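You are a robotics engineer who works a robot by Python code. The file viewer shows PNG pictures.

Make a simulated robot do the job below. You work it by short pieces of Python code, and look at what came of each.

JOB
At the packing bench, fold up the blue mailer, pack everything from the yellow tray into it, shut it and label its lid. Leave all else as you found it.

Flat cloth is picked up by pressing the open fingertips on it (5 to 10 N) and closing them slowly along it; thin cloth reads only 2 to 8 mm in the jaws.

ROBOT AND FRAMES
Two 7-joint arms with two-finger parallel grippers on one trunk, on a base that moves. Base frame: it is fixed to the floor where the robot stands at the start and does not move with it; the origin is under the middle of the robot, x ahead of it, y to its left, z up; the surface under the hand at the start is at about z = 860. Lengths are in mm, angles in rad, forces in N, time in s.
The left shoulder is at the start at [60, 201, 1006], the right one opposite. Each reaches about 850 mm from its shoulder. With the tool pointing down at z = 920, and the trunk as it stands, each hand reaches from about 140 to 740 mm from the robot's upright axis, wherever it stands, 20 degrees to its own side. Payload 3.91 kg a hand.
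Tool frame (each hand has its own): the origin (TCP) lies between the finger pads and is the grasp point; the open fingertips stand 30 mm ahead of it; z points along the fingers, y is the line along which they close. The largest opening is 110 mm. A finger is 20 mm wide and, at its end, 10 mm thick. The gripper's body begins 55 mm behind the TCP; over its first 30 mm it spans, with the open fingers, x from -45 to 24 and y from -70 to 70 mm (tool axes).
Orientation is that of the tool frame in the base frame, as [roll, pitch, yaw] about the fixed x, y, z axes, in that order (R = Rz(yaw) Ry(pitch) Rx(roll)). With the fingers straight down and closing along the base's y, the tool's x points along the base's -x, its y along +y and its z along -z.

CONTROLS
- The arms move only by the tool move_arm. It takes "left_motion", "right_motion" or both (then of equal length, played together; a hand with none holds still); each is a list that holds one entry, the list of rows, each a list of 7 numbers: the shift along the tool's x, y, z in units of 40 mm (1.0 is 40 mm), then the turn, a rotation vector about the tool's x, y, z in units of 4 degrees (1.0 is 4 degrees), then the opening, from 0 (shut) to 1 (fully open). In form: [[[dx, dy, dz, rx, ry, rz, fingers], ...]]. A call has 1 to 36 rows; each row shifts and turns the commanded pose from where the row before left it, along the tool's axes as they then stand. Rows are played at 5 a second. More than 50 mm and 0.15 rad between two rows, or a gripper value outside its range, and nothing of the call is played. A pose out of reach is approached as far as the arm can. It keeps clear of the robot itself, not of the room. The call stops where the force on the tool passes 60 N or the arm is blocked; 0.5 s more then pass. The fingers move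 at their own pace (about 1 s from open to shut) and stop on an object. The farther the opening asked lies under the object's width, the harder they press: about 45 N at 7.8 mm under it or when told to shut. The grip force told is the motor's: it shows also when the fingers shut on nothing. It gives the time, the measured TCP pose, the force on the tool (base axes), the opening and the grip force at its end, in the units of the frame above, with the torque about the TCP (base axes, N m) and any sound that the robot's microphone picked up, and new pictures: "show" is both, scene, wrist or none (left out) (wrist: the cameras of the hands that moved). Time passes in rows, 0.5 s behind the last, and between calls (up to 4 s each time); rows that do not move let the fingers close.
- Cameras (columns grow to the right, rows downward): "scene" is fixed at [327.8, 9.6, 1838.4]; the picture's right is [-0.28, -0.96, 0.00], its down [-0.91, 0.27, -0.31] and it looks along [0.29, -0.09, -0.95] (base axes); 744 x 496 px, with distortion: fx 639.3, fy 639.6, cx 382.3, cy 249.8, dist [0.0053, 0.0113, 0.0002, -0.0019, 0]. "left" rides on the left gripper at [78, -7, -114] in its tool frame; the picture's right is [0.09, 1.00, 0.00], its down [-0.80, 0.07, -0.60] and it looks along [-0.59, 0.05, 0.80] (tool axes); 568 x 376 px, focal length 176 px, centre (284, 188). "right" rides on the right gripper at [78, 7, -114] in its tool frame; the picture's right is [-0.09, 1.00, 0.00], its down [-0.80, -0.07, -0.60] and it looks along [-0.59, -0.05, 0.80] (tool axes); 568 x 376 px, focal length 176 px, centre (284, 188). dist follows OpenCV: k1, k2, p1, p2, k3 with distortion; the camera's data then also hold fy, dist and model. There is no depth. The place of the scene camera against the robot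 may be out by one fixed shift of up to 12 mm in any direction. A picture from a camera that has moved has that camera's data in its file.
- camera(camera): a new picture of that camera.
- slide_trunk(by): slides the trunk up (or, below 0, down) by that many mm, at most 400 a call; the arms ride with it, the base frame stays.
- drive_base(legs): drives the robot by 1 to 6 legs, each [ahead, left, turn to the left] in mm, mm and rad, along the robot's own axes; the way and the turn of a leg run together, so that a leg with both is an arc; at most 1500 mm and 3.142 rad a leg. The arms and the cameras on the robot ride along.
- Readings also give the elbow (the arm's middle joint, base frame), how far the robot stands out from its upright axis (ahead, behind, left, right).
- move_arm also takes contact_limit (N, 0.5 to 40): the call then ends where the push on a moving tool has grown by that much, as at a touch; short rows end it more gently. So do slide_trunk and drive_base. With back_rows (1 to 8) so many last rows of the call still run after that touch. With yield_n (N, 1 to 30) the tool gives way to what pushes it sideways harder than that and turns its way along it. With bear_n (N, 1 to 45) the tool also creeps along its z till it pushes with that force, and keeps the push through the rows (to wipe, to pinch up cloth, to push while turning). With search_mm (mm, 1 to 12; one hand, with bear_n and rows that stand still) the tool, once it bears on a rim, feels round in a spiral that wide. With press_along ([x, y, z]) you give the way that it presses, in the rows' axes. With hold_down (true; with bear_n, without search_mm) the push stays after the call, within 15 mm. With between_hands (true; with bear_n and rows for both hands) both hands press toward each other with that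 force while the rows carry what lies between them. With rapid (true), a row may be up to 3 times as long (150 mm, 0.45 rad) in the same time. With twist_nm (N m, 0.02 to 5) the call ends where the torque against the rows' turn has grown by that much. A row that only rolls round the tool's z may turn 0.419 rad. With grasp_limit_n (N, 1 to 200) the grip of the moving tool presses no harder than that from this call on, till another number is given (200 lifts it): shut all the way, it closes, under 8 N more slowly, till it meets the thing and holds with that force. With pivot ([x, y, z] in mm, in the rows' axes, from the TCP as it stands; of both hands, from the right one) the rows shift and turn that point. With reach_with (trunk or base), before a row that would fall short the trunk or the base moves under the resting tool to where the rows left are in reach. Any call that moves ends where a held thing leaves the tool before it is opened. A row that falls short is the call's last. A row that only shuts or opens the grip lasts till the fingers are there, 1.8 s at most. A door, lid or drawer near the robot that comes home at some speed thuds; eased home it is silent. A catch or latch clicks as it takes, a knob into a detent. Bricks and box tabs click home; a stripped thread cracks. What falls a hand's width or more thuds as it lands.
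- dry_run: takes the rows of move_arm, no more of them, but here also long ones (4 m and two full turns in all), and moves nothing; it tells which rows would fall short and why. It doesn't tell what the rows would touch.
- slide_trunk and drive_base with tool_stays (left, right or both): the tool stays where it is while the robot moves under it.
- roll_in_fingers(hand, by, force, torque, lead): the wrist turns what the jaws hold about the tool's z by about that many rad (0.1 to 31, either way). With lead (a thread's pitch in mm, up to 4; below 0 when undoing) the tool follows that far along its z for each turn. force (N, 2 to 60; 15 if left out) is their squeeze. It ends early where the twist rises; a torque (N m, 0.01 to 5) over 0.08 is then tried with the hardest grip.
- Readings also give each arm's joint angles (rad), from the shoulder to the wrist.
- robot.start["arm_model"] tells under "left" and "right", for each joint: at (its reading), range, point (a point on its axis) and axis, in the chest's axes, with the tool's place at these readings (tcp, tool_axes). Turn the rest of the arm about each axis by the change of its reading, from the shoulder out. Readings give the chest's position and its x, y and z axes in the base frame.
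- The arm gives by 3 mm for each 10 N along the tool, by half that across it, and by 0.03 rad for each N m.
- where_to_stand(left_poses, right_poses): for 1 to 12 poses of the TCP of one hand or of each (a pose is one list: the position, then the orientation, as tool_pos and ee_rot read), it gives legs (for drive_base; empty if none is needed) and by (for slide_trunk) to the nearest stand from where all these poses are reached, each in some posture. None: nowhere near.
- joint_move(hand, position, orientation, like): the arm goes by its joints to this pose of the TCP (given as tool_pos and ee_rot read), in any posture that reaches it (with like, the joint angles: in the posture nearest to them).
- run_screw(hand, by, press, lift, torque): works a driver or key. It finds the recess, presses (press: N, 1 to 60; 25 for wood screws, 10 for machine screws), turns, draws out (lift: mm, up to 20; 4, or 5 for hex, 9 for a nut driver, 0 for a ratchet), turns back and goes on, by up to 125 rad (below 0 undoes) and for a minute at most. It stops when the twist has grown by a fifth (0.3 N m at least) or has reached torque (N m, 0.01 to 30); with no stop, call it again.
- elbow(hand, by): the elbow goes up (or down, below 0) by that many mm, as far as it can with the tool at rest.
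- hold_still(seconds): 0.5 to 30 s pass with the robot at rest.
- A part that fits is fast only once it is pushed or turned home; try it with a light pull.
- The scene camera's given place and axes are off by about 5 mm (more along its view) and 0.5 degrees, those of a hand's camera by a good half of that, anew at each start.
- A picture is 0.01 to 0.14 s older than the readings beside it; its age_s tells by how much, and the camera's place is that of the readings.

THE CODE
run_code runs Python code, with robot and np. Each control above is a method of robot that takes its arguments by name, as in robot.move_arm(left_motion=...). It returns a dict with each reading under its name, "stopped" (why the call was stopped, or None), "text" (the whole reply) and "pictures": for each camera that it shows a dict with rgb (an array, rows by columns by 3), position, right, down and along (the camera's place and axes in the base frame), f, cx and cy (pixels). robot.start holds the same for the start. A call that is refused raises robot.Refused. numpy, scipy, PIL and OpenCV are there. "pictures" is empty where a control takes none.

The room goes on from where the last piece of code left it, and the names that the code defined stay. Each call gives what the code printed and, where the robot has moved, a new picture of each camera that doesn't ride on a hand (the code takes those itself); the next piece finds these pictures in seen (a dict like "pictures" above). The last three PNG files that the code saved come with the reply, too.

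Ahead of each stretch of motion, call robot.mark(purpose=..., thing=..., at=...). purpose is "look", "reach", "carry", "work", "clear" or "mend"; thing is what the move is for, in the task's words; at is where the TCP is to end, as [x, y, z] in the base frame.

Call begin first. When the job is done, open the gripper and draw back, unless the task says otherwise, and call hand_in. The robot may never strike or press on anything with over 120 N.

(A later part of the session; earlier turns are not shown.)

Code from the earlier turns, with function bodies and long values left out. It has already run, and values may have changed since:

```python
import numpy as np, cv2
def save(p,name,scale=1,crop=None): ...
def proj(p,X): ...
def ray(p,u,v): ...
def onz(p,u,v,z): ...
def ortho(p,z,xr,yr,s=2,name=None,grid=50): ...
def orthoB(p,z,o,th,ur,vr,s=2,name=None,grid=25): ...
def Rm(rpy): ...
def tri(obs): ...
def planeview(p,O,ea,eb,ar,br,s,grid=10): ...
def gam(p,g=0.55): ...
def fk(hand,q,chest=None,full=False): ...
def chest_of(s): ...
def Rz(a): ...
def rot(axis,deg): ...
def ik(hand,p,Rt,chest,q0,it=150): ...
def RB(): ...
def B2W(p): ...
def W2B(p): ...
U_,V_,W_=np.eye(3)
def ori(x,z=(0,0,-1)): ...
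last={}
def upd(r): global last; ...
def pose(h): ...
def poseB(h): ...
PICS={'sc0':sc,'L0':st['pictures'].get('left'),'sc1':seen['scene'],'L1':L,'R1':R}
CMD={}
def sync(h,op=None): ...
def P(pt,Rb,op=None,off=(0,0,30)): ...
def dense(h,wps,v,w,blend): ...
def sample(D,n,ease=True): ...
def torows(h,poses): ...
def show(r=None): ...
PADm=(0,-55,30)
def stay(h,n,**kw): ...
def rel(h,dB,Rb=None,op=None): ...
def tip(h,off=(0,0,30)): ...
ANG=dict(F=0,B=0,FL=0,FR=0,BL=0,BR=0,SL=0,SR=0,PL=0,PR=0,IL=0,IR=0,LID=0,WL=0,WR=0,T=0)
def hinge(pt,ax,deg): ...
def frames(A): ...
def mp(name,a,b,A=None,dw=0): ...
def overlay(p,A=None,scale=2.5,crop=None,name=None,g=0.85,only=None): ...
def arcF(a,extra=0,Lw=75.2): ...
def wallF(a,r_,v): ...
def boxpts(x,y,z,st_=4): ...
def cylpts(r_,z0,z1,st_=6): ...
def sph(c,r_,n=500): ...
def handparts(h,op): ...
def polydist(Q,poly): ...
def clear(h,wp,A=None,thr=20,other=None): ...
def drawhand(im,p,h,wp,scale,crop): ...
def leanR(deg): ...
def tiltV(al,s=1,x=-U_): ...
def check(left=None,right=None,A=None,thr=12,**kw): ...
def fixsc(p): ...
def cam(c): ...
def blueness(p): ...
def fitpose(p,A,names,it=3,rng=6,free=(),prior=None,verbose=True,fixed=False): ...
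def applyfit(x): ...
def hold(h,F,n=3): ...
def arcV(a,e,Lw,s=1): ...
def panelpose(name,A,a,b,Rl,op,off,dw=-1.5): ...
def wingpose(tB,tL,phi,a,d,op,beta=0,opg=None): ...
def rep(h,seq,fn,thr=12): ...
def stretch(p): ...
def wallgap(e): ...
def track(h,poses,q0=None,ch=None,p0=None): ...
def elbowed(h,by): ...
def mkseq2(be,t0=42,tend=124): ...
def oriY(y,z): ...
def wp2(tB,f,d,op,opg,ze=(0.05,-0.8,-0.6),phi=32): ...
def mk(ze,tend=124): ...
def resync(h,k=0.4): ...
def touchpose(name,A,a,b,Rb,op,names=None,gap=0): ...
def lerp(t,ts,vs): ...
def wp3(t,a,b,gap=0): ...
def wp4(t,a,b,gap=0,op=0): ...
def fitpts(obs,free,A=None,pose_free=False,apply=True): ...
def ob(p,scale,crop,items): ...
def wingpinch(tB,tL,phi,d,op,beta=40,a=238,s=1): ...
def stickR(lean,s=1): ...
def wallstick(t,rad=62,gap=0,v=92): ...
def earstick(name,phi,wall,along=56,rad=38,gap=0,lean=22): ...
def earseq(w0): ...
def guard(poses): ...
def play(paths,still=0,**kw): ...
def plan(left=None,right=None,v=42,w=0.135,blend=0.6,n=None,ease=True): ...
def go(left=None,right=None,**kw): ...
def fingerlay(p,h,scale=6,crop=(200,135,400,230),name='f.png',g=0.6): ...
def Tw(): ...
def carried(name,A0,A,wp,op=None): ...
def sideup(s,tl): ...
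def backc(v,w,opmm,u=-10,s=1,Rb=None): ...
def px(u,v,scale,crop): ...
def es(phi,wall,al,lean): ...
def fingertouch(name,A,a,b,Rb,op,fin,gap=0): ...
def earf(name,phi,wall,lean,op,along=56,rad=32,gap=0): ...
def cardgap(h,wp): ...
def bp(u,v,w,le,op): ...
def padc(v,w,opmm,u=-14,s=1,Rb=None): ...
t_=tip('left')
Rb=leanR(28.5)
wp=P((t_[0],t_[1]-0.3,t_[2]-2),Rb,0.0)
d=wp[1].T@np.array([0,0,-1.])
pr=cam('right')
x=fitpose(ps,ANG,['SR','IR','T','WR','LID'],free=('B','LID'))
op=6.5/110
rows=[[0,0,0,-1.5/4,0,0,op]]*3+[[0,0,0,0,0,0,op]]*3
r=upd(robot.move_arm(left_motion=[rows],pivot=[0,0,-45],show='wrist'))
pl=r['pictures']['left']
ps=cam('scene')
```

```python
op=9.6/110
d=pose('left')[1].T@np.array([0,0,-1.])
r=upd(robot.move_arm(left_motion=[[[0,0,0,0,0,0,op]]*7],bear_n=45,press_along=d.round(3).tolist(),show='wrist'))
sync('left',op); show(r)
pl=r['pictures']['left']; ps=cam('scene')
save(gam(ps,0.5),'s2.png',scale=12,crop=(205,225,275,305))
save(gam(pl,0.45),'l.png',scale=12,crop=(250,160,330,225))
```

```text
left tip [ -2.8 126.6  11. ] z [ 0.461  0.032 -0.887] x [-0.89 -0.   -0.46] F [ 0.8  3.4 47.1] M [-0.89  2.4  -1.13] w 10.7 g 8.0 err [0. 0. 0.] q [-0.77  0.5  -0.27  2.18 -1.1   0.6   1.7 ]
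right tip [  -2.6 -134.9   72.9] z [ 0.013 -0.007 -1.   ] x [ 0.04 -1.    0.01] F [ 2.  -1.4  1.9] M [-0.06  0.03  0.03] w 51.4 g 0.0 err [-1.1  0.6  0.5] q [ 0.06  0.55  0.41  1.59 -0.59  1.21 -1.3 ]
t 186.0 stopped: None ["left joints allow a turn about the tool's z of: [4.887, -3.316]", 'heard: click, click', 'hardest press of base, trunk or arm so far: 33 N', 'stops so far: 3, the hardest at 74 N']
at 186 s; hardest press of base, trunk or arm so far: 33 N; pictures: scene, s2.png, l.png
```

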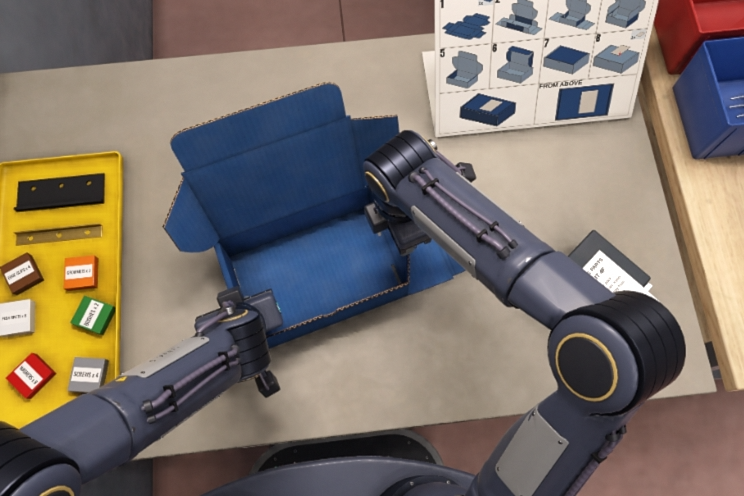

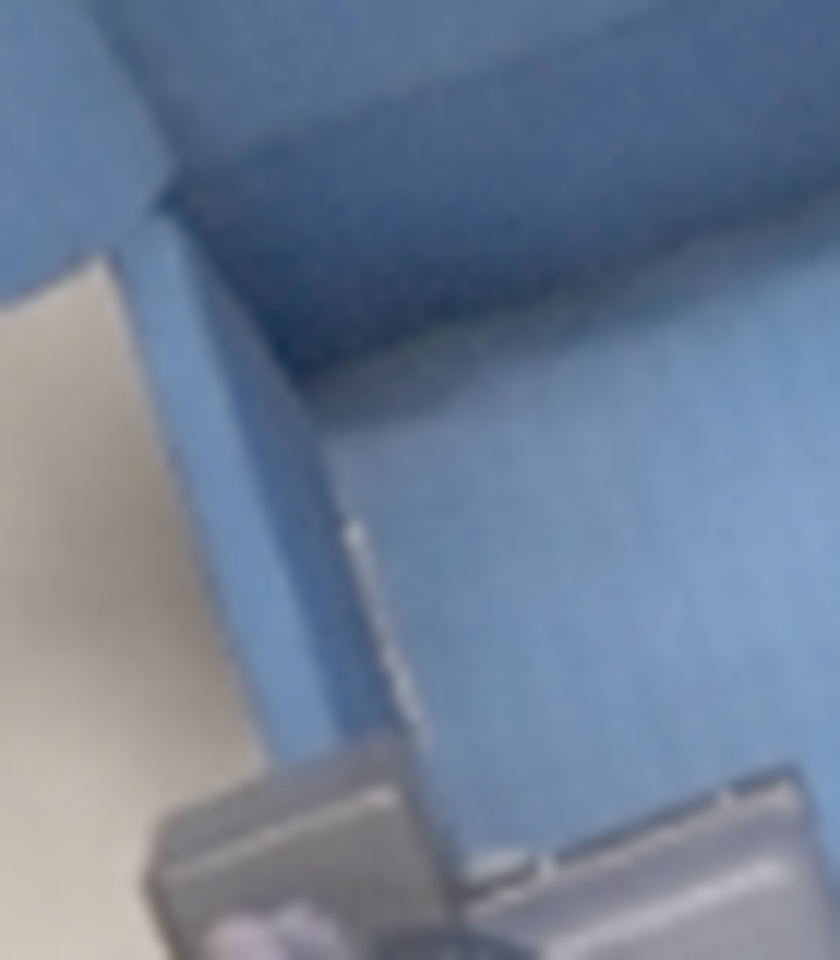

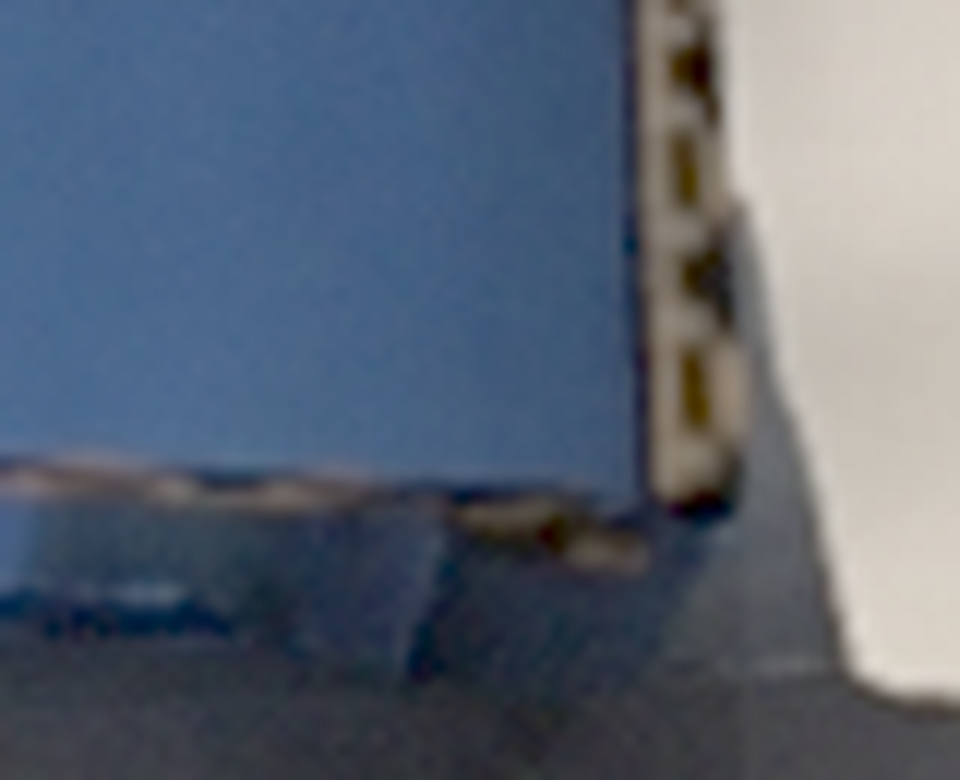

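```python
ps=cam('scene'); x=fitpose(ps,ANG,['SR','IR','T','WR','LID'],free=('B','LID')); applyfit(x); ANG.update(B=90,LID=-15,F=90)
sync('right',51/110); RJ=stickR(0,-1)
robot.mark(purpose='work',thing='blue mailer: fold right ears in again',at=B2W((0,-88,75)).round().tolist())
seq=[(-139,79,70),(-156,78,90),(-166,62,90),(-162,46,90),(-145,44,90),(-125,44,90),(-105,44,90),(-93,44,90),(-88,44,90)]
pR=[P((0,v_,w_),RJ,o/110) for v_,w_,o in seq]
for p_ in pR: print({k:v for k,v in clear('right',p_,ANG,15,(*pose('left'),0.1)).items()})
pL=[rel('left',(0,0,min(7,3.5*(i+1))),op=CMD['left'][2]) for i in range(len(pR))]
r=play({'left':pL,'right':pR},still=5,show='wrist')
pr=r['pictures']['right']
overlay(pr,dict(ANG,FR=150,BR=150),scale=2,name='r.png')
```

```text
fit 128 pts du,dv,dth [-1.26 -0.91  0.04] {'B': np.float64(91.0), 'LID': np.float64(-16.3)} med 0.48
{'f+/FR': 7, 'f-/BR': 7}
{'f+/FR': 12, 'f-/BR': 12}
{}
{}
{'f+/FR': -1, 'f-/BR': -1}
{'f+/FR': -1, 'f-/BR': -1}
{'f+/FR': 13, 'f-/BR': 13}
{}
{}
left tip [ -1.3 128.1  12.6] z [ 0.465  0.047 -0.884] x [-0.89  0.   -0.47] F [-1.7  1.6 27.6] M [-0.84  1.81 -0.46] w 11.1 g 10.0 err [ 0.1  0.1 -5.5] q [-0.78  0.5  -0.27  2.18 -1.09  0.62  1.7 ]
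right tip [ -0.  -88.6  41.7] z [-0.006 -0.001 -1.   ] x [-0.01 -1.    0.  ] F [-0.3  1.  -1. ] M [-0.06  0.02 -0.02] w 90.0 g 0.0 err [ 0.2 -0.6 -2.3] q [-0.04  0.62  0.39  1.62 -0.61  1.15 -1.14]
t 188.9 stopped: None ["left joints allow a turn about the tool's z of: [4.887, -3.316]", "right joints allow a turn about the tool's z of: [5.236, -2.094]", 'hardest press of base, trunk or arm so far: 33 N', 'stops so far: 3, the hardest at 74 N']
at 189 s; hardest press of base, trunk or arm so far: 33 N; pictures: scene, r.png
```

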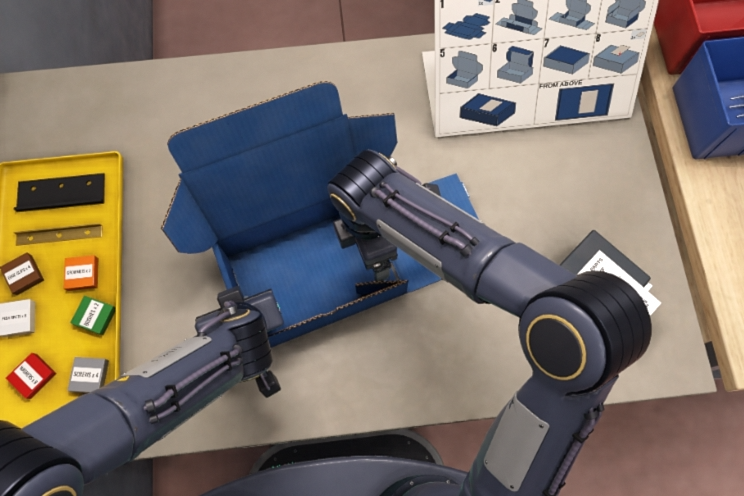

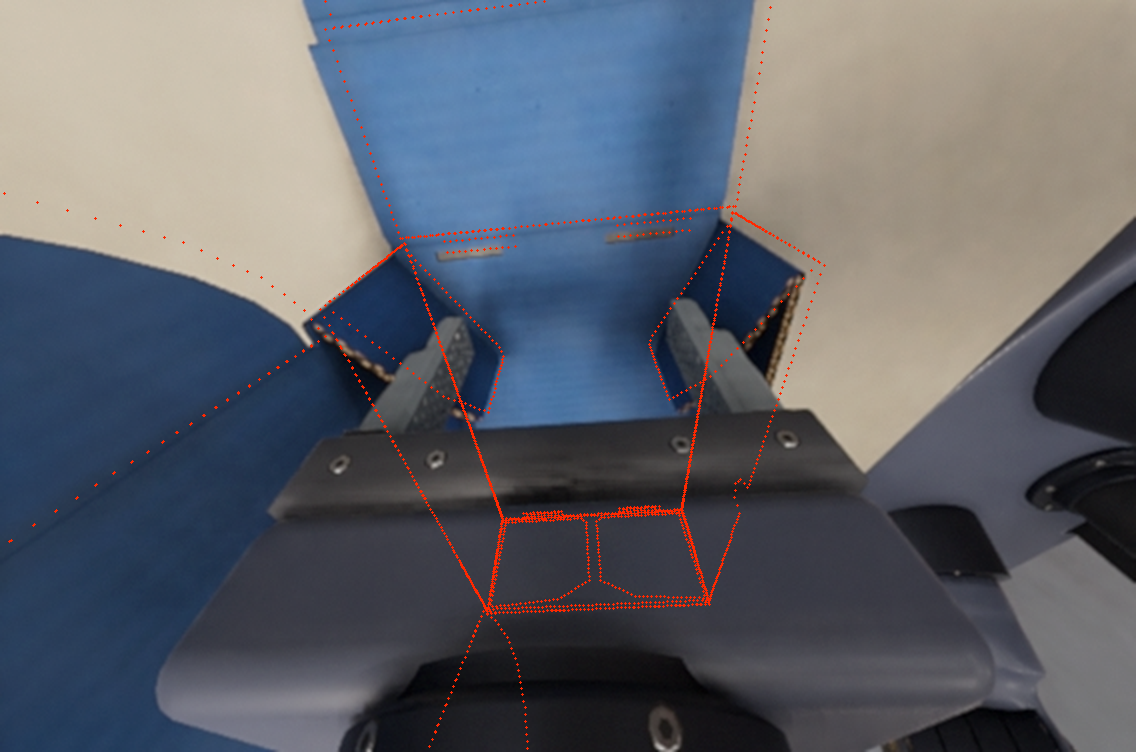

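```python
ps=cam('scene'); x=fitpose(ps,dict(ANG,FR=150,BR=150),['SR','IR','T','WR','LID'],free=('B','LID'),rng=8,it=4); applyfit(x)
ANG.update(FR=84,BR=84)
Rr=tiltV(2.3,-1)
def yawed(a): return rot(W_,a)@RJ
wps=[P((0,-150,42),yawed(-10),0.9),P((-2,-195,36),yawed(-42),1.0),P((-5,-290,12),Rr,1.0,PADm)]
PS=plan(right=wps,v=40,w=0.14,blend=0.7)['right']
for p_ in PS: print(W2B(p_[0]+30*p_[1][:,2]).round(),{k:v for k,v in clear('right',p_,ANG,12).items()})
print(robot.dry_run(right_motion=[torows('right',PS)])['text'])
```

```text
fit 127 pts du,dv,dth [3.01 1.87 0.74] {'B': np.float64(89.5), 'LID': np.float64(-13.5)} med 0.46
[  -3. -111.   43.] {'f+/FR': 7, 'f-/BR': -1}
[  -1. -140.   42.] {'f+/FR': -1, 'f-/BR': 11}
[  -1. -159.   41.] {'f+/FR': 4}
[  -1. -171.   39.] {'f+/FR': 7}
[  -1. -182.   38.] {'f+/FR': 9}
[  -2. -192.   36.] {'f+/FR': 11}
[  -2. -200.   33.] {}
[  -3. -207.   29.] {}
[  -4. -214.   26.] {}
[  -4. -220.   22.] {}
[  -4. -227.   19.] {}
[  -5. -232.   16.] {}
[  -5. -235.   14.] {'f-/bench': 12}
every row is in reach
at 189 s; hardest press of base, trunk or arm so far: 33 N; pictures: scene
```

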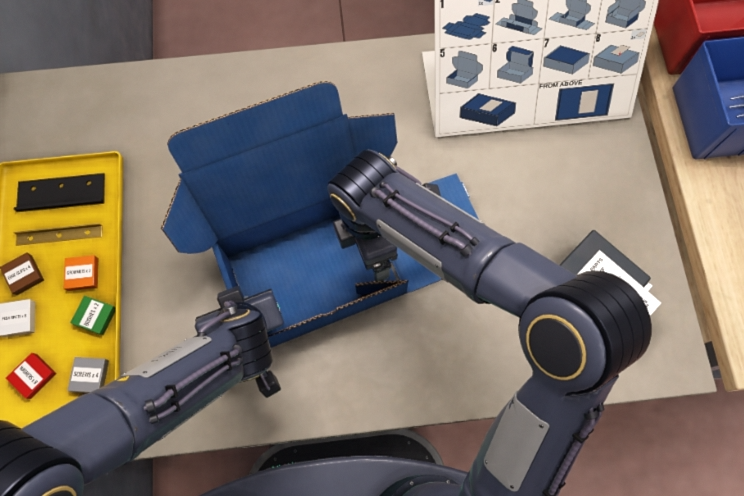

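```python
robot.mark(purpose='reach',thing='blue mailer: right inner wall edge',at=PS[-1][0].round().tolist())
r=play({'right':PS},show='wrist')
pr=r['pictures']['right']; ps=cam('scene')
xr=fitpose(pr,ANG,['SR','IR','PR'])
print(tip('right',PADm))
overlay(pr,ANG,scale=2,name='r.png')
overlay(ps,ANG,scale=3,crop=(120,30,520,400),name='s.png')
```

```text
left tip [ -2.7 126.3  12.6] z [ 0.465  0.045 -0.884] x [-0.89  0.01 -0.46] F [-1.8  2.7 27.7] M [-0.77  1.92 -0.4 ] w 11.1 g 10.0 err [ 0.1 -0.  -5.5] q [-0.78  0.5  -0.27  2.18 -1.09  0.62  1.7 ]
right tip [  -3.9 -235.    11.2] z [ 0.002  0.041 -0.999] x [-1.  0. -0.] F [ 0.2  0.7 -0.7] M [-0.02  0.    0.  ] w 109.6 g 0.0 err [ 1.  0. -3.] q [ 0.06  0.6   0.03  1.52 -0.38  1.05 -0.11]
t 192.0 stopped: None ["right joints allow a turn about the tool's z of: [4.014, -3.316]", 'hardest press of base, trunk or arm so far: 33 N', 'stops so far: 3, the hardest at 74 N']
fit 56 pts du,dv,dth [-1.48 -0.02  0.45] {} med 0.25
[  -3.94942557 -289.96229351    8.99279461]
at 192 s; hardest press of base, trunk or arm so far: 33 N; pictures: scene, r.png, s.png
```

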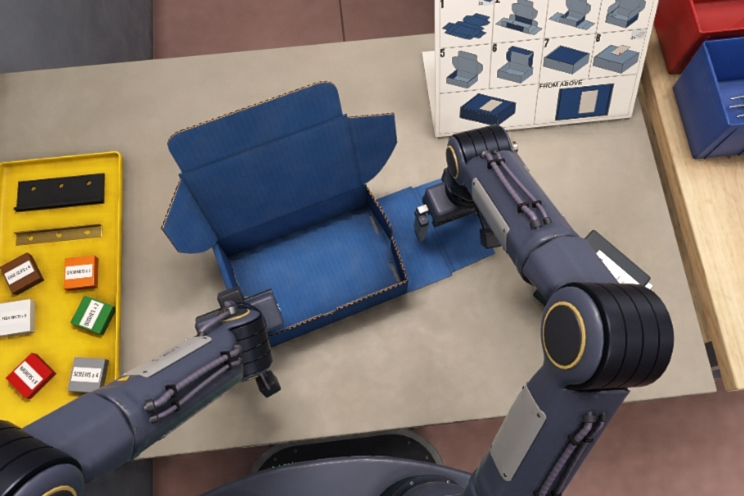

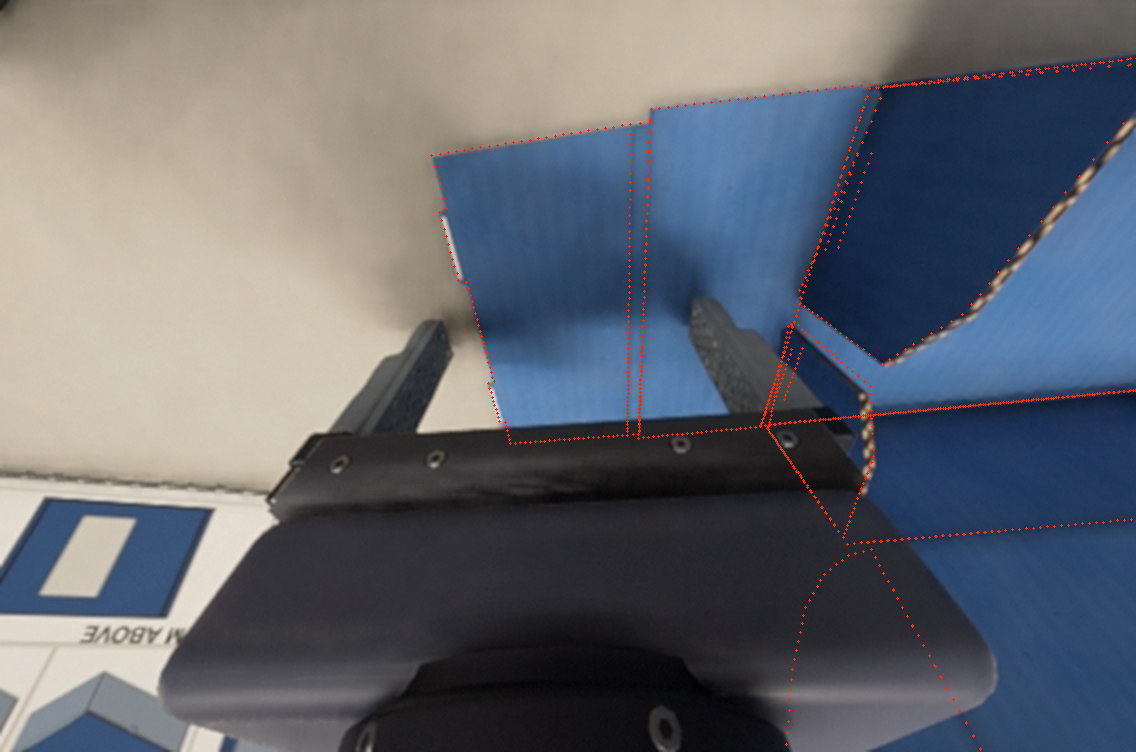

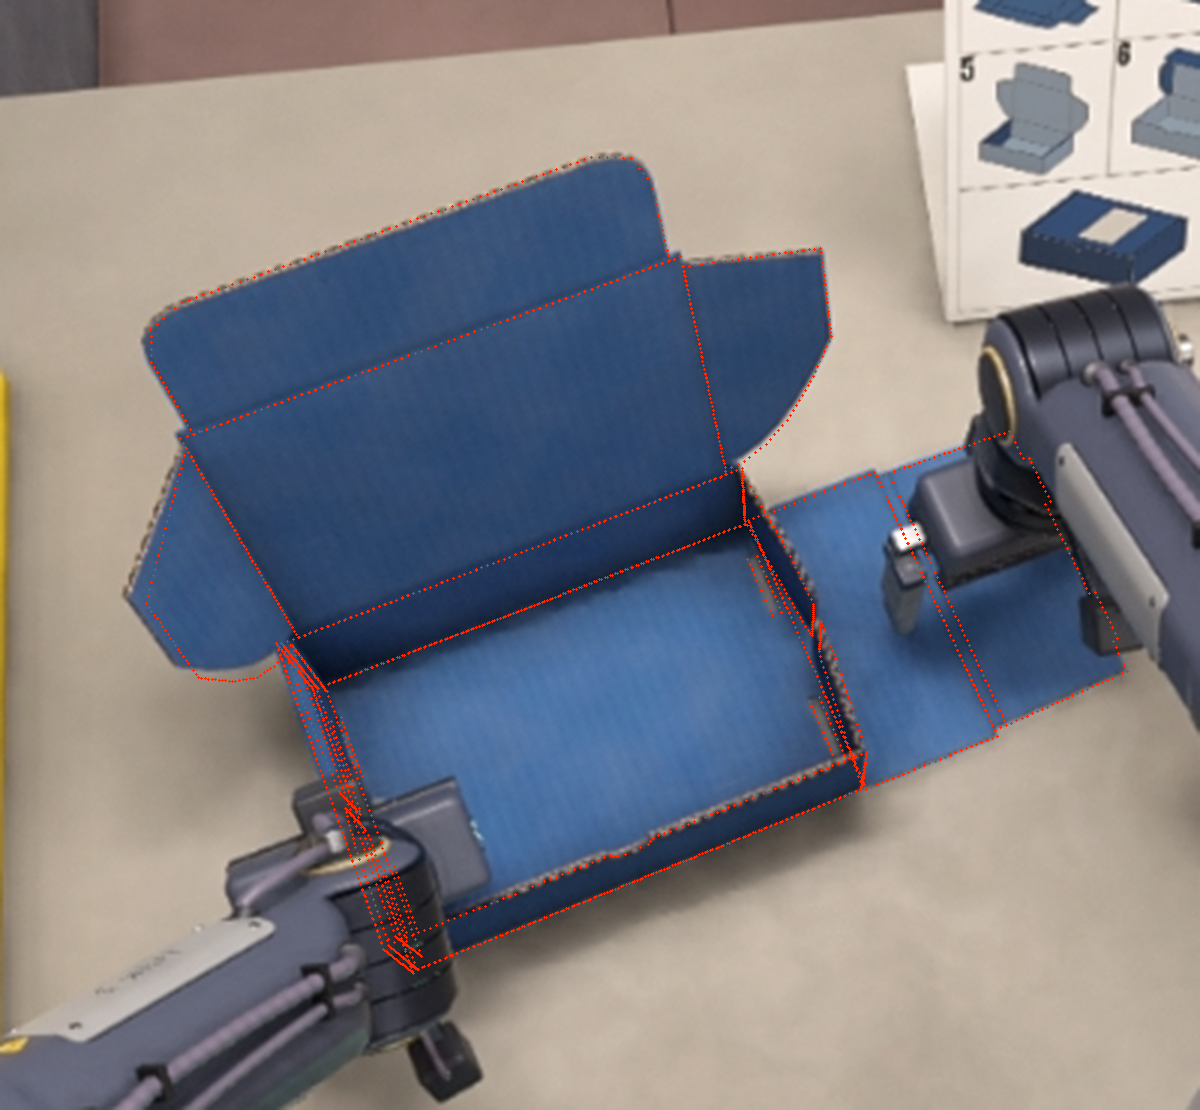

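```python
sync('right',1.0)
seq=[(-5,-289,2),(-5,-286,-1.8),(-5,-280,-1.8),(-5,-275.5,-1.8)]
r=play({'right':[P(s,Rr,1.0,PADm) for s in seq]})
print(tip('right',PADm))
```

```text
left tip [ -2.7 126.3  12.6] z [ 0.465  0.045 -0.884] x [-0.89  0.01 -0.46] F [-0.5  3.6 26.9] M [-0.85  1.86 -0.45] w 11.1 g 10.3 err [ 0.1 -0.  -5.5] q [-0.78  0.5  -0.27  2.18 -1.09  0.62  1.7 ]
right tip [  -6.1 -223.8    2.7] z [ 0.    0.03 -1.  ] x [-1.  0. -0.] F [-0.8 -4.3  3.7] M [-0.34  0.06 -0.09] w 110.1 g 0.7 err [-1.1 -3.   2.3] q [ 0.03  0.61  0.02  1.56 -0.39  1.01 -0.07]
t 193.0 stopped: None ["right joints allow a turn about the tool's z of: [4.014, -3.316]", 'hardest press of base, trunk or arm so far: 33 N', 'stops so far: 3, the hardest at 74 N']
[  -6.2770478  -278.80836907    1.08577652]
at 193 s; hardest press of base, trunk or arm so far: 33 N; pictures: scene
```

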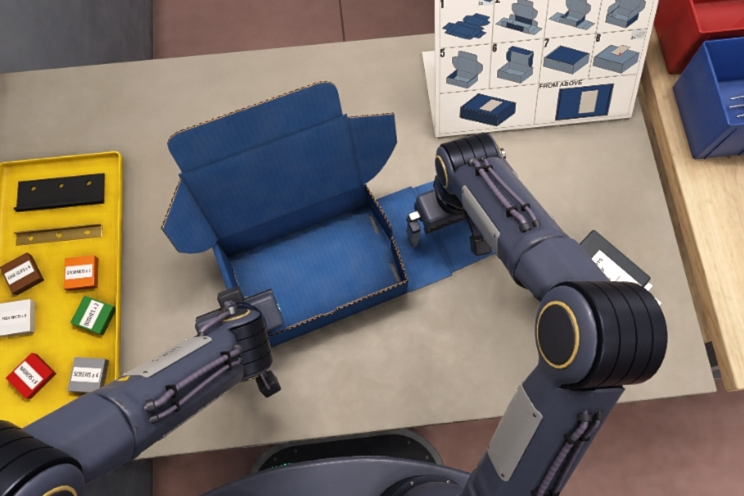

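```python
robot.mark(purpose='work',thing='blue mailer: pry right inner wall up',at=B2W((-5,-205,75)).round().tolist())
S0=np.array([-5,-271.5,-1.8]); Lw=76
seq=[S0,S0]+[S0+arcV(a,0,Lw,-1)+[0,0,up] for a,up in ((1.5,1.5),(4.5,2),(8.5,2.2),(13,2.4),(19,2.4),(25,2.2))]
r=play({'right':[P(s,Rr,1.0,PADm) for s in seq]},show='wrist')
print(tip('right',PADm))
pr=r['pictures']['right']
overlay(pr,dict(ANG,PR=3,IR=24),scale=2,name='r.png')
```

```text
left tip [ -2.7 126.5  12.5] z [ 0.464  0.045 -0.885] x [-0.89  0.01 -0.46] F [-1.1  4.8 27.9] M [-0.85  1.9  -0.45] w 11.2 g 9.9 err [ 0.1  0.2 -5.6] q [-0.78  0.5  -0.27  2.18 -1.09  0.62  1.7 ]
right tip [  -5.3 -216.1   35.4] z [ 0.004  0.025 -1.   ] x [-1.  0. -0.] F [  1.4 -10.4   2.7] M [-0.45 -0.01  0.13] w 110.1 g 1.1 err [-0.4 -6.2  0.7] q [-0.01  0.56  0.03  1.54 -0.39  1.09 -0.05]
t 195.0 stopped: None ["right joints allow a turn about the tool's z of: [4.014, -3.316]", 'hardest press of base, trunk or arm so far: 33 N', 'stops so far: 3, the hardest at 74 N']
[  -5.48693915 -271.0916541    34.05686266]
at 195 s; hardest press of base, trunk or arm so far: 33 N; pictures: scene, r.png
```

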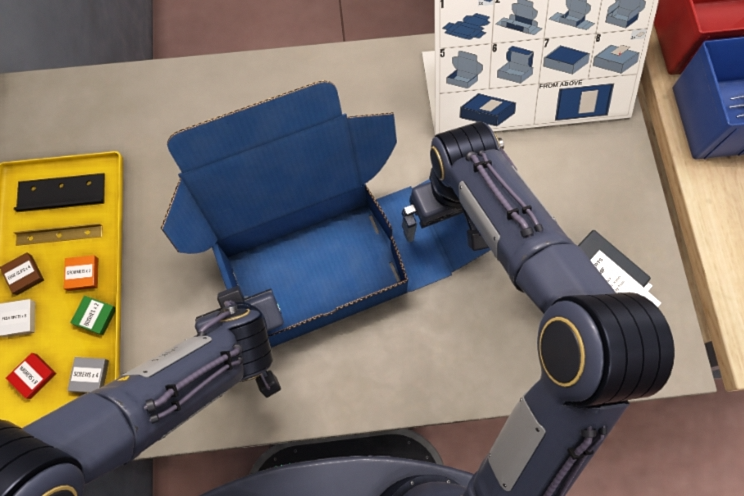

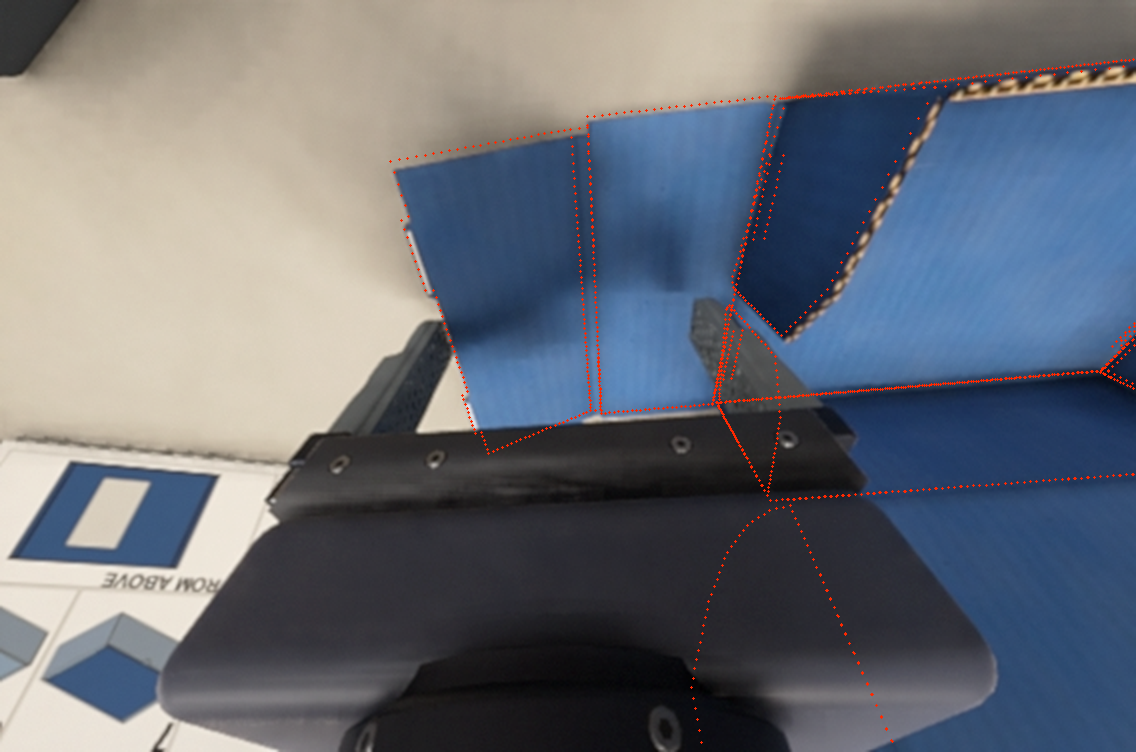

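```python
off88m=(0,-44,30)
ps_=[P(S0+arcV(a,0,Lw,-1)+[0,0,2.0],tiltV(al,-1),1.0,PADm) for a,al in ((32,4.5),(39,7),(45,9))]
t_=W2B(ps_[-1][0]); print(t_)
ps_+=[P((-5,-270,50),tiltV(10,-1),1.0,PADm),P((-5,-284,33),tiltV(10,-1),0.8,off88m),P((-5,-284,16),tiltV(10,-1),0.8,off88m),P((-5,-281,9),tiltV(10,-1),0.8,off88m)]
for p_ in ps_: print(clear('right',p_,dict(ANG,IR=20),10))
r=play({'right':ps_},show='wrist')
print(tip('right',off88m))
pr=r['pictures']['right']
xr=fitpose(pr,dict(ANG,PR=2,IR=18),['SR','IR'],free=('IR',))
overlay(pr,dict(ANG,PR=2,IR=18),scale=2,name='r.png')
```

```text
[  -5.         -199.61029059   92.17466117]
{'f+/BR': 8, 'f+/FR': 8}
{'f+/BR': 5, 'f+/FR': 4}
{'f+/FR': 7}
{}
{'f-/IR': 9}
{'f-/IR': 8}
{'f-/bench': 7, 'f-/IR': 7}
left tip [ -2.7 126.5  12.6] z [ 0.465  0.045 -0.884] x [-0.89  0.01 -0.46] F [-0.9  3.  27.5] M [-0.76  1.84 -0.43] w 11.2 g 10.3 err [ 0.1  0.2 -5.5] q [-0.78  0.5  -0.27  2.18 -1.09  0.62  1.7 ]
right tip [  -5.4 -238.1   16.1] z [-0.003  0.177 -0.984] x [-1.  0.  0.] F [-0.  -0.3 -0.8] M [-0.02 -0.03 -0.04] w 87.9 g 0.1 err [-0.4 -0.5 -0.6] q [ 0.15  0.61  0.06  1.46 -0.25  1.12 -0.25]
t 196.8 stopped: None ["right joints allow a turn about the tool's z of: [4.189, -3.142]", 'hardest press of base, trunk or arm so far: 33 N', 'stops so far: 3, the hardest at 74 N']
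[  -5.5048867  -281.42360951    8.29894643]
fit 64 pts du,dv,dth [-0.15  1.57  0.39] {'IR': np.float64(10.5)} med 0.4
at 197 s; hardest press of base, trunk or arm so far: 33 N; pictures: scene, r.png
```

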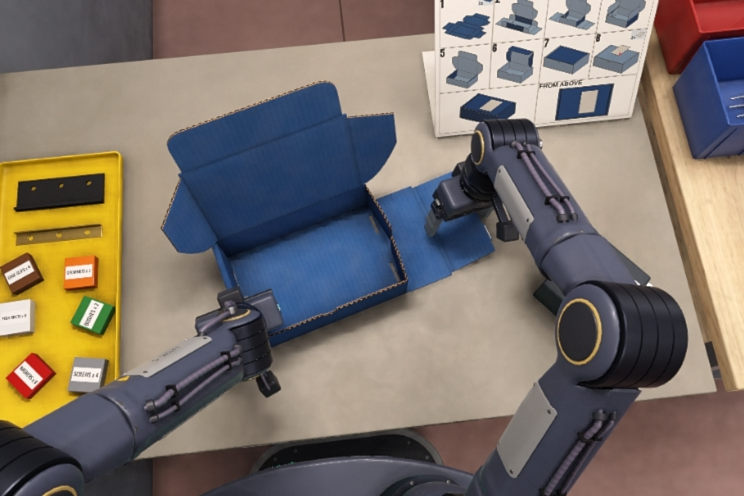

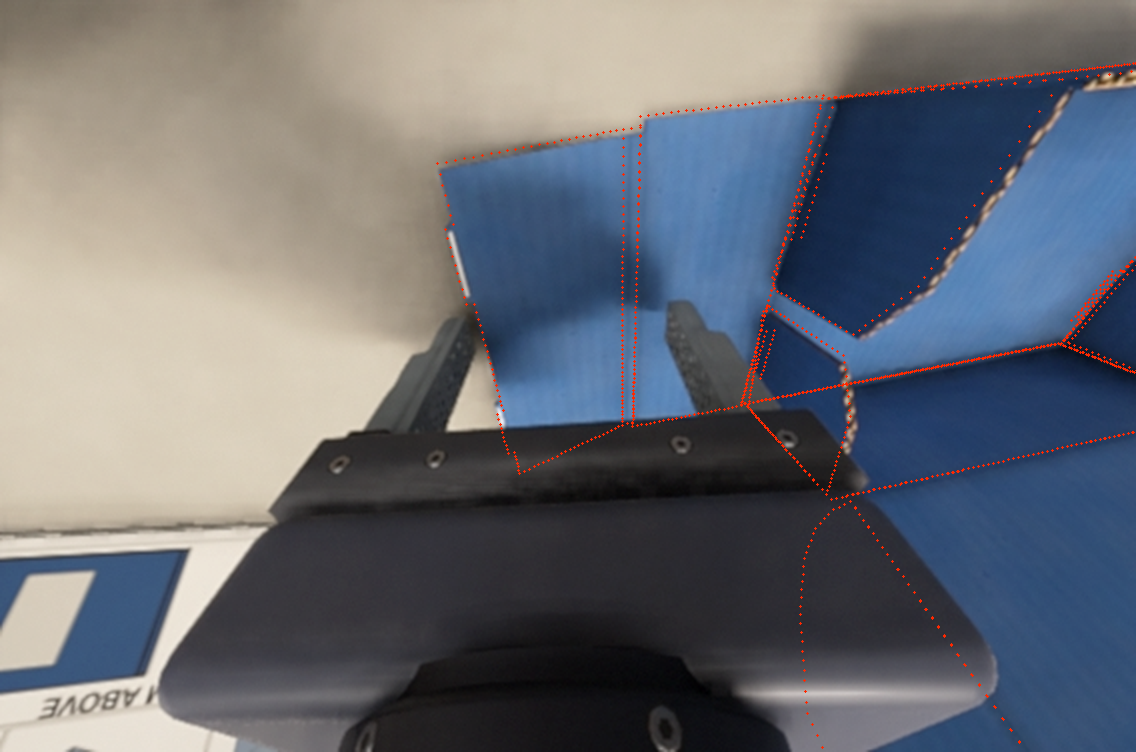

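```python
applyfit([0,1.5,0.3])
robot.mark(purpose='work',thing='blue mailer: stand the right inner wall up and pinch it',at=B2W((-5,-207,81)).round().tolist())
ps_=[P((-5,-281,4.5),tiltV(10,-1),0.8,off88m)]
for a,dn,al,e in ((15,16,10,3.5),(21,16,10.5,4),(28,16,11,4),(35,16.5,12,3.5),(42,17,12,3),(50,18,12,2.5),(57,20,12,2)):
    ar=np.radians(a); ps_.append(P((-5,-(204.8+76*np.cos(ar)-e),1.3+76*np.sin(ar)-dn),tiltV(al,-1),0.8,off88m))
t0=W2B(ps_[-1][0]); print(t0)
t1=np.array([-5,-205.5,81])
for f,o in ((0.0,0.6),(0.05,0.4),(0.3,0.2),(0.65,0.0),(1,0.0),(1,0.0)):
    ps_.append(P(t0+(t1-t0)*f,tiltV(12*(1-f),-1),o,(0,0,0)))
r=play({'right':ps_},still=1,show='wrist',grasp_limit_n=200)
pr=r['pictures']['right']
ANG.update(PR=10,IR=80)
overlay(pr,ANG,scale=2,name='r.png')
```

```text
[  -5.         -207.39142295   83.53150558]
left tip [ -1.9 125.2  12.7] z [ 0.465  0.044 -0.884] x [-0.89  0.01 -0.47] F [-1.4  3.3 27.7] M [-0.71  1.85 -0.36] w 11.2 g 10.8 err [ 0.2  0.4 -5.4] q [-0.78  0.5  -0.27  2.18 -1.09  0.62  1.7 ]
right tip [  -6.  -207.4   52.5] z [ 0.004  0.001 -1.   ] x [-1. -0. -0.] F [-0.5 -2.2  1.1] M [-0.03 -0.11  0.06] w 1.8 g 44.7 err [-1.1 -1.9  1.5] q [-0.06  0.54  0.02  1.53 -0.4   1.13 -0.02]
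t 200.6 stopped: None ["right joints allow a turn about the tool's z of: [4.014, -3.316]", 'hardest press of base, trunk or arm so far: 33 N', 'stops so far: 3, the hardest at 74 N']
at 201 s; hardest press of base, trunk or arm so far: 33 N; pictures: scene, r.png
```

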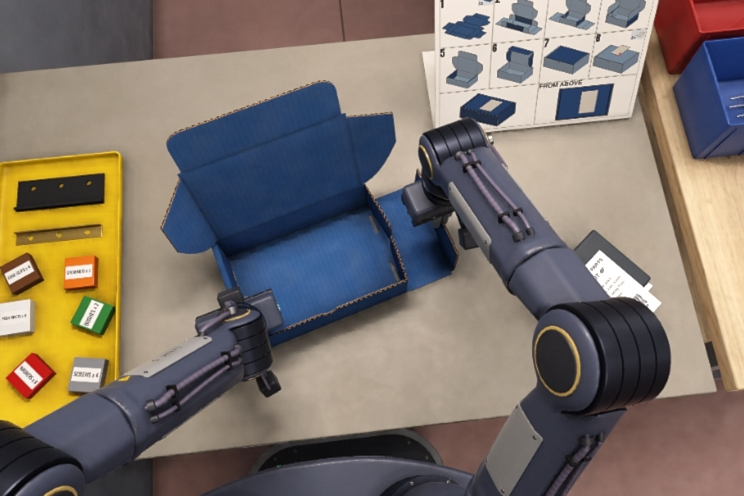

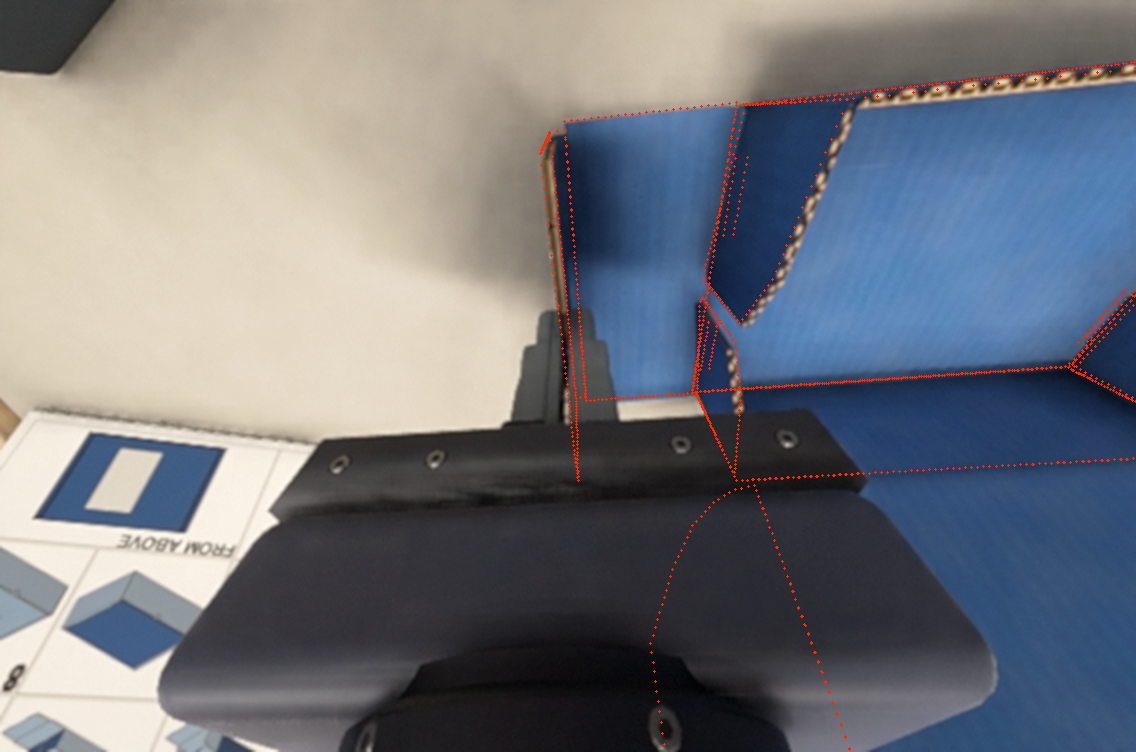

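```python
A0=dict(ANG,PR=25,IR=65); wp0=(pose('right')[0]+RB()@np.array([0,1.0,-1.0]),CMD['right'][1],0.0)
def sideupR(s,tl):
    t=90-s+tl; A=dict(ANG,SR=s,PR=t*25/90,IR=t*65/90); return carried('IR',A0,A,wp0),A
seq=[(3,0),(9,0.5),(17,1),(26,2),(36,3),(46,4),(56,5.5),(66,7),(75,8.5),(82,9.5),(87,10)]
ps_=[sideupR(*s)[0] for s in seq]
print([ {k:v for k,v in clear('right',p_,ANG,25,(*pose('left'),0.1)).items() if k[0]!='f'} for p_ in ps_])
robot.mark(purpose='work',thing='blue mailer: raise right side wall',at=ps_[-1][0].round().tolist())
r=play({'right':ps_},show='wrist')
pr=r['pictures']['right']
ANG.update(SR=87,PR=4,IR=9,FR=88,BR=88)
overlay(pr,ANG,scale=2,name='r.png')
```

```text
[{}, {}, {}, {}, {}, {}, {}, {}, {}, {}, {}]
left tip [ -1.6 125.1  12.8] z [ 0.469  0.046 -0.882] x [-0.88  0.01 -0.47] F [-2.3  3.3 28.8] M [-0.76  1.66 -0.34] w 11.2 g 10.6 err [ 0.4  0.2 -5.3] q [-0.79  0.5  -0.28  2.18 -1.1   0.62  1.71]
right tip [  -6.2 -121.2  131.1] z [ 0.003 -0.174 -0.985] x [-1.  0. -0.] F [ 0.7 -3.1 -2.8] M [-0.22 -0.33  0.08] w 1.8 g 44.9 err [-0.1 -0.9  1. ] q [-0.34  0.5   0.07  1.5  -0.54  1.35  0.3 ]
t 203.3 stopped: None ["right joints allow a turn about the tool's z of: [3.665, -3.491]", 'hardest press of base, trunk or arm so far: 33 N', 'stops so far: 3, the hardest at 74 N']
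at 203 s; hardest press of base, trunk or arm so far: 33 N; pictures: scene, r.png
```

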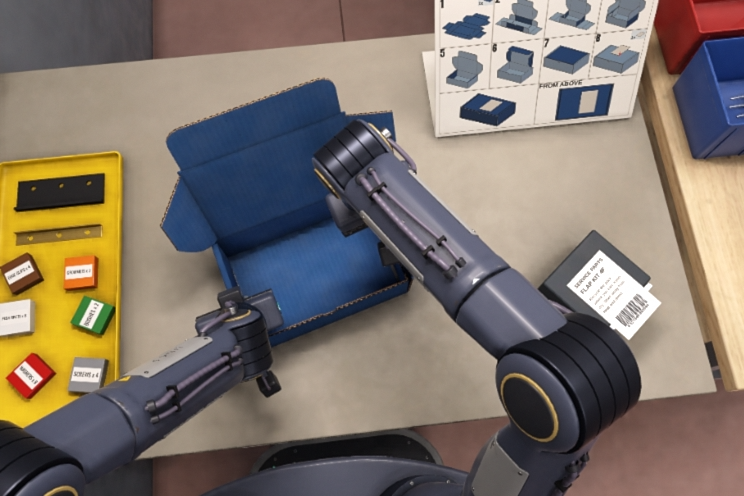

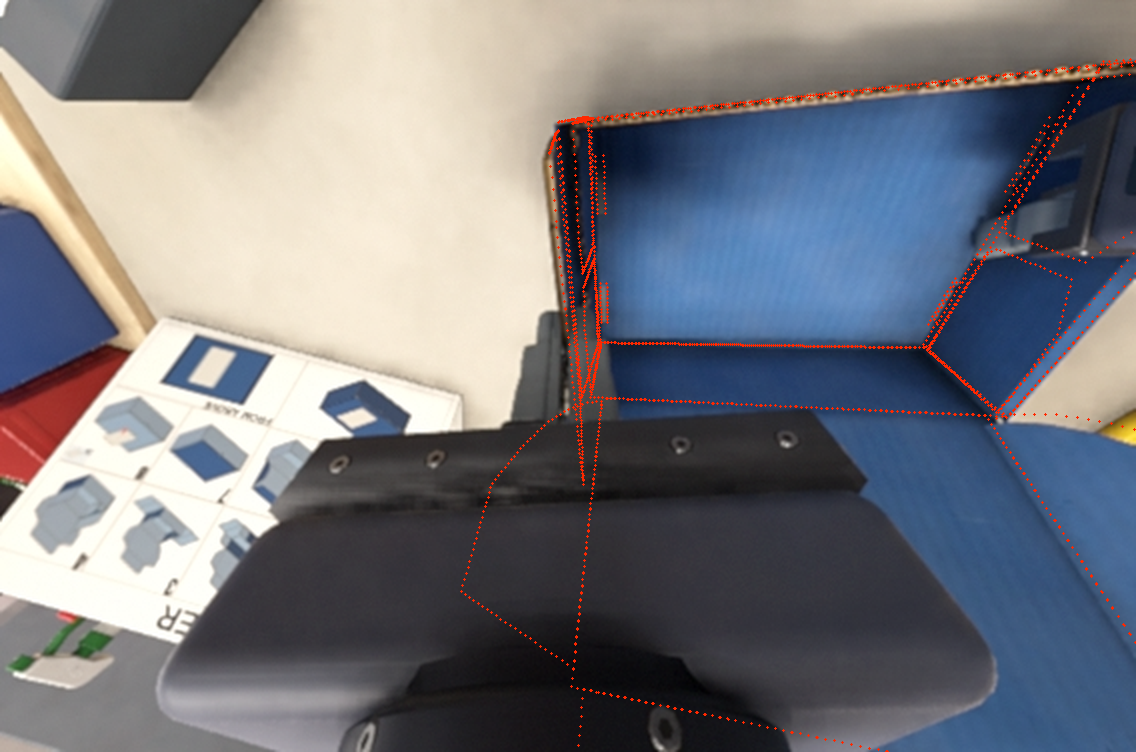

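```python
PICS['lab0']=cam('scene'); PICS['labR0']=pr
Rv=tiltV(0)
robot.mark(purpose='reach',thing='blue mailer: back of right inner wall',at=B2W((-8,-244,170)).round().tolist())
ps_=[P((-6,-123,129),tiltV(-9,-1),0.25),P((-6,-135,127),tiltV(-7,-1),0.25),P((-6,-157,127),tiltV(-4,-1),0.25),P((-7,-182,134),tiltV(-1,-1),0.25),P((-8,-208,145),Rv,0.25),P((-8,-232,146),Rv,0.25),P((-8,-244,138),Rv,0.25)]
r=play({'right':ps_},show='wrist')
pr=r['pictures']['right']; ps=cam('scene')
ANG.update(SR=38,PR=16,IR=20,FR=84,BR=83)
overlay(pr,ANG,scale=2,name='r.png')
overlay(ps,ANG,scale=3,crop=(120,30,520,400),name='s.png')
```

```text
left tip [ -1.6 125.1  12.8] z [ 0.469  0.046 -0.882] x [-0.88  0.01 -0.47] F [-1.   3.1 29.1] M [-0.71  1.6  -0.37] w 11.2 g 10.6 err [ 0.4  0.2 -5.3] q [-0.79  0.5  -0.28  2.18 -1.1   0.62  1.71]
right tip [  -9.7 -245.4  137.1] z [-0.002 -0.001 -1.   ] x [-1. -0.  0.] F [-0.4  0.  -0.4] M [-0.04  0.   -0.01] w 27.7 g 0.0 err [-1.6 -1.3 -0.9] q [-0.02  0.46  0.05  1.33 -0.38  1.39 -0.14]
t 205.1 stopped: None ["right joints allow a turn about the tool's z of: [4.014, -3.142]", 'hardest press of base, trunk or arm so far: 33 N', 'stops so far: 3, the hardest at 74 N']
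at 205 s; hardest press of base, trunk or arm so far: 33 N; pictures: scene, r.png, s.png
```

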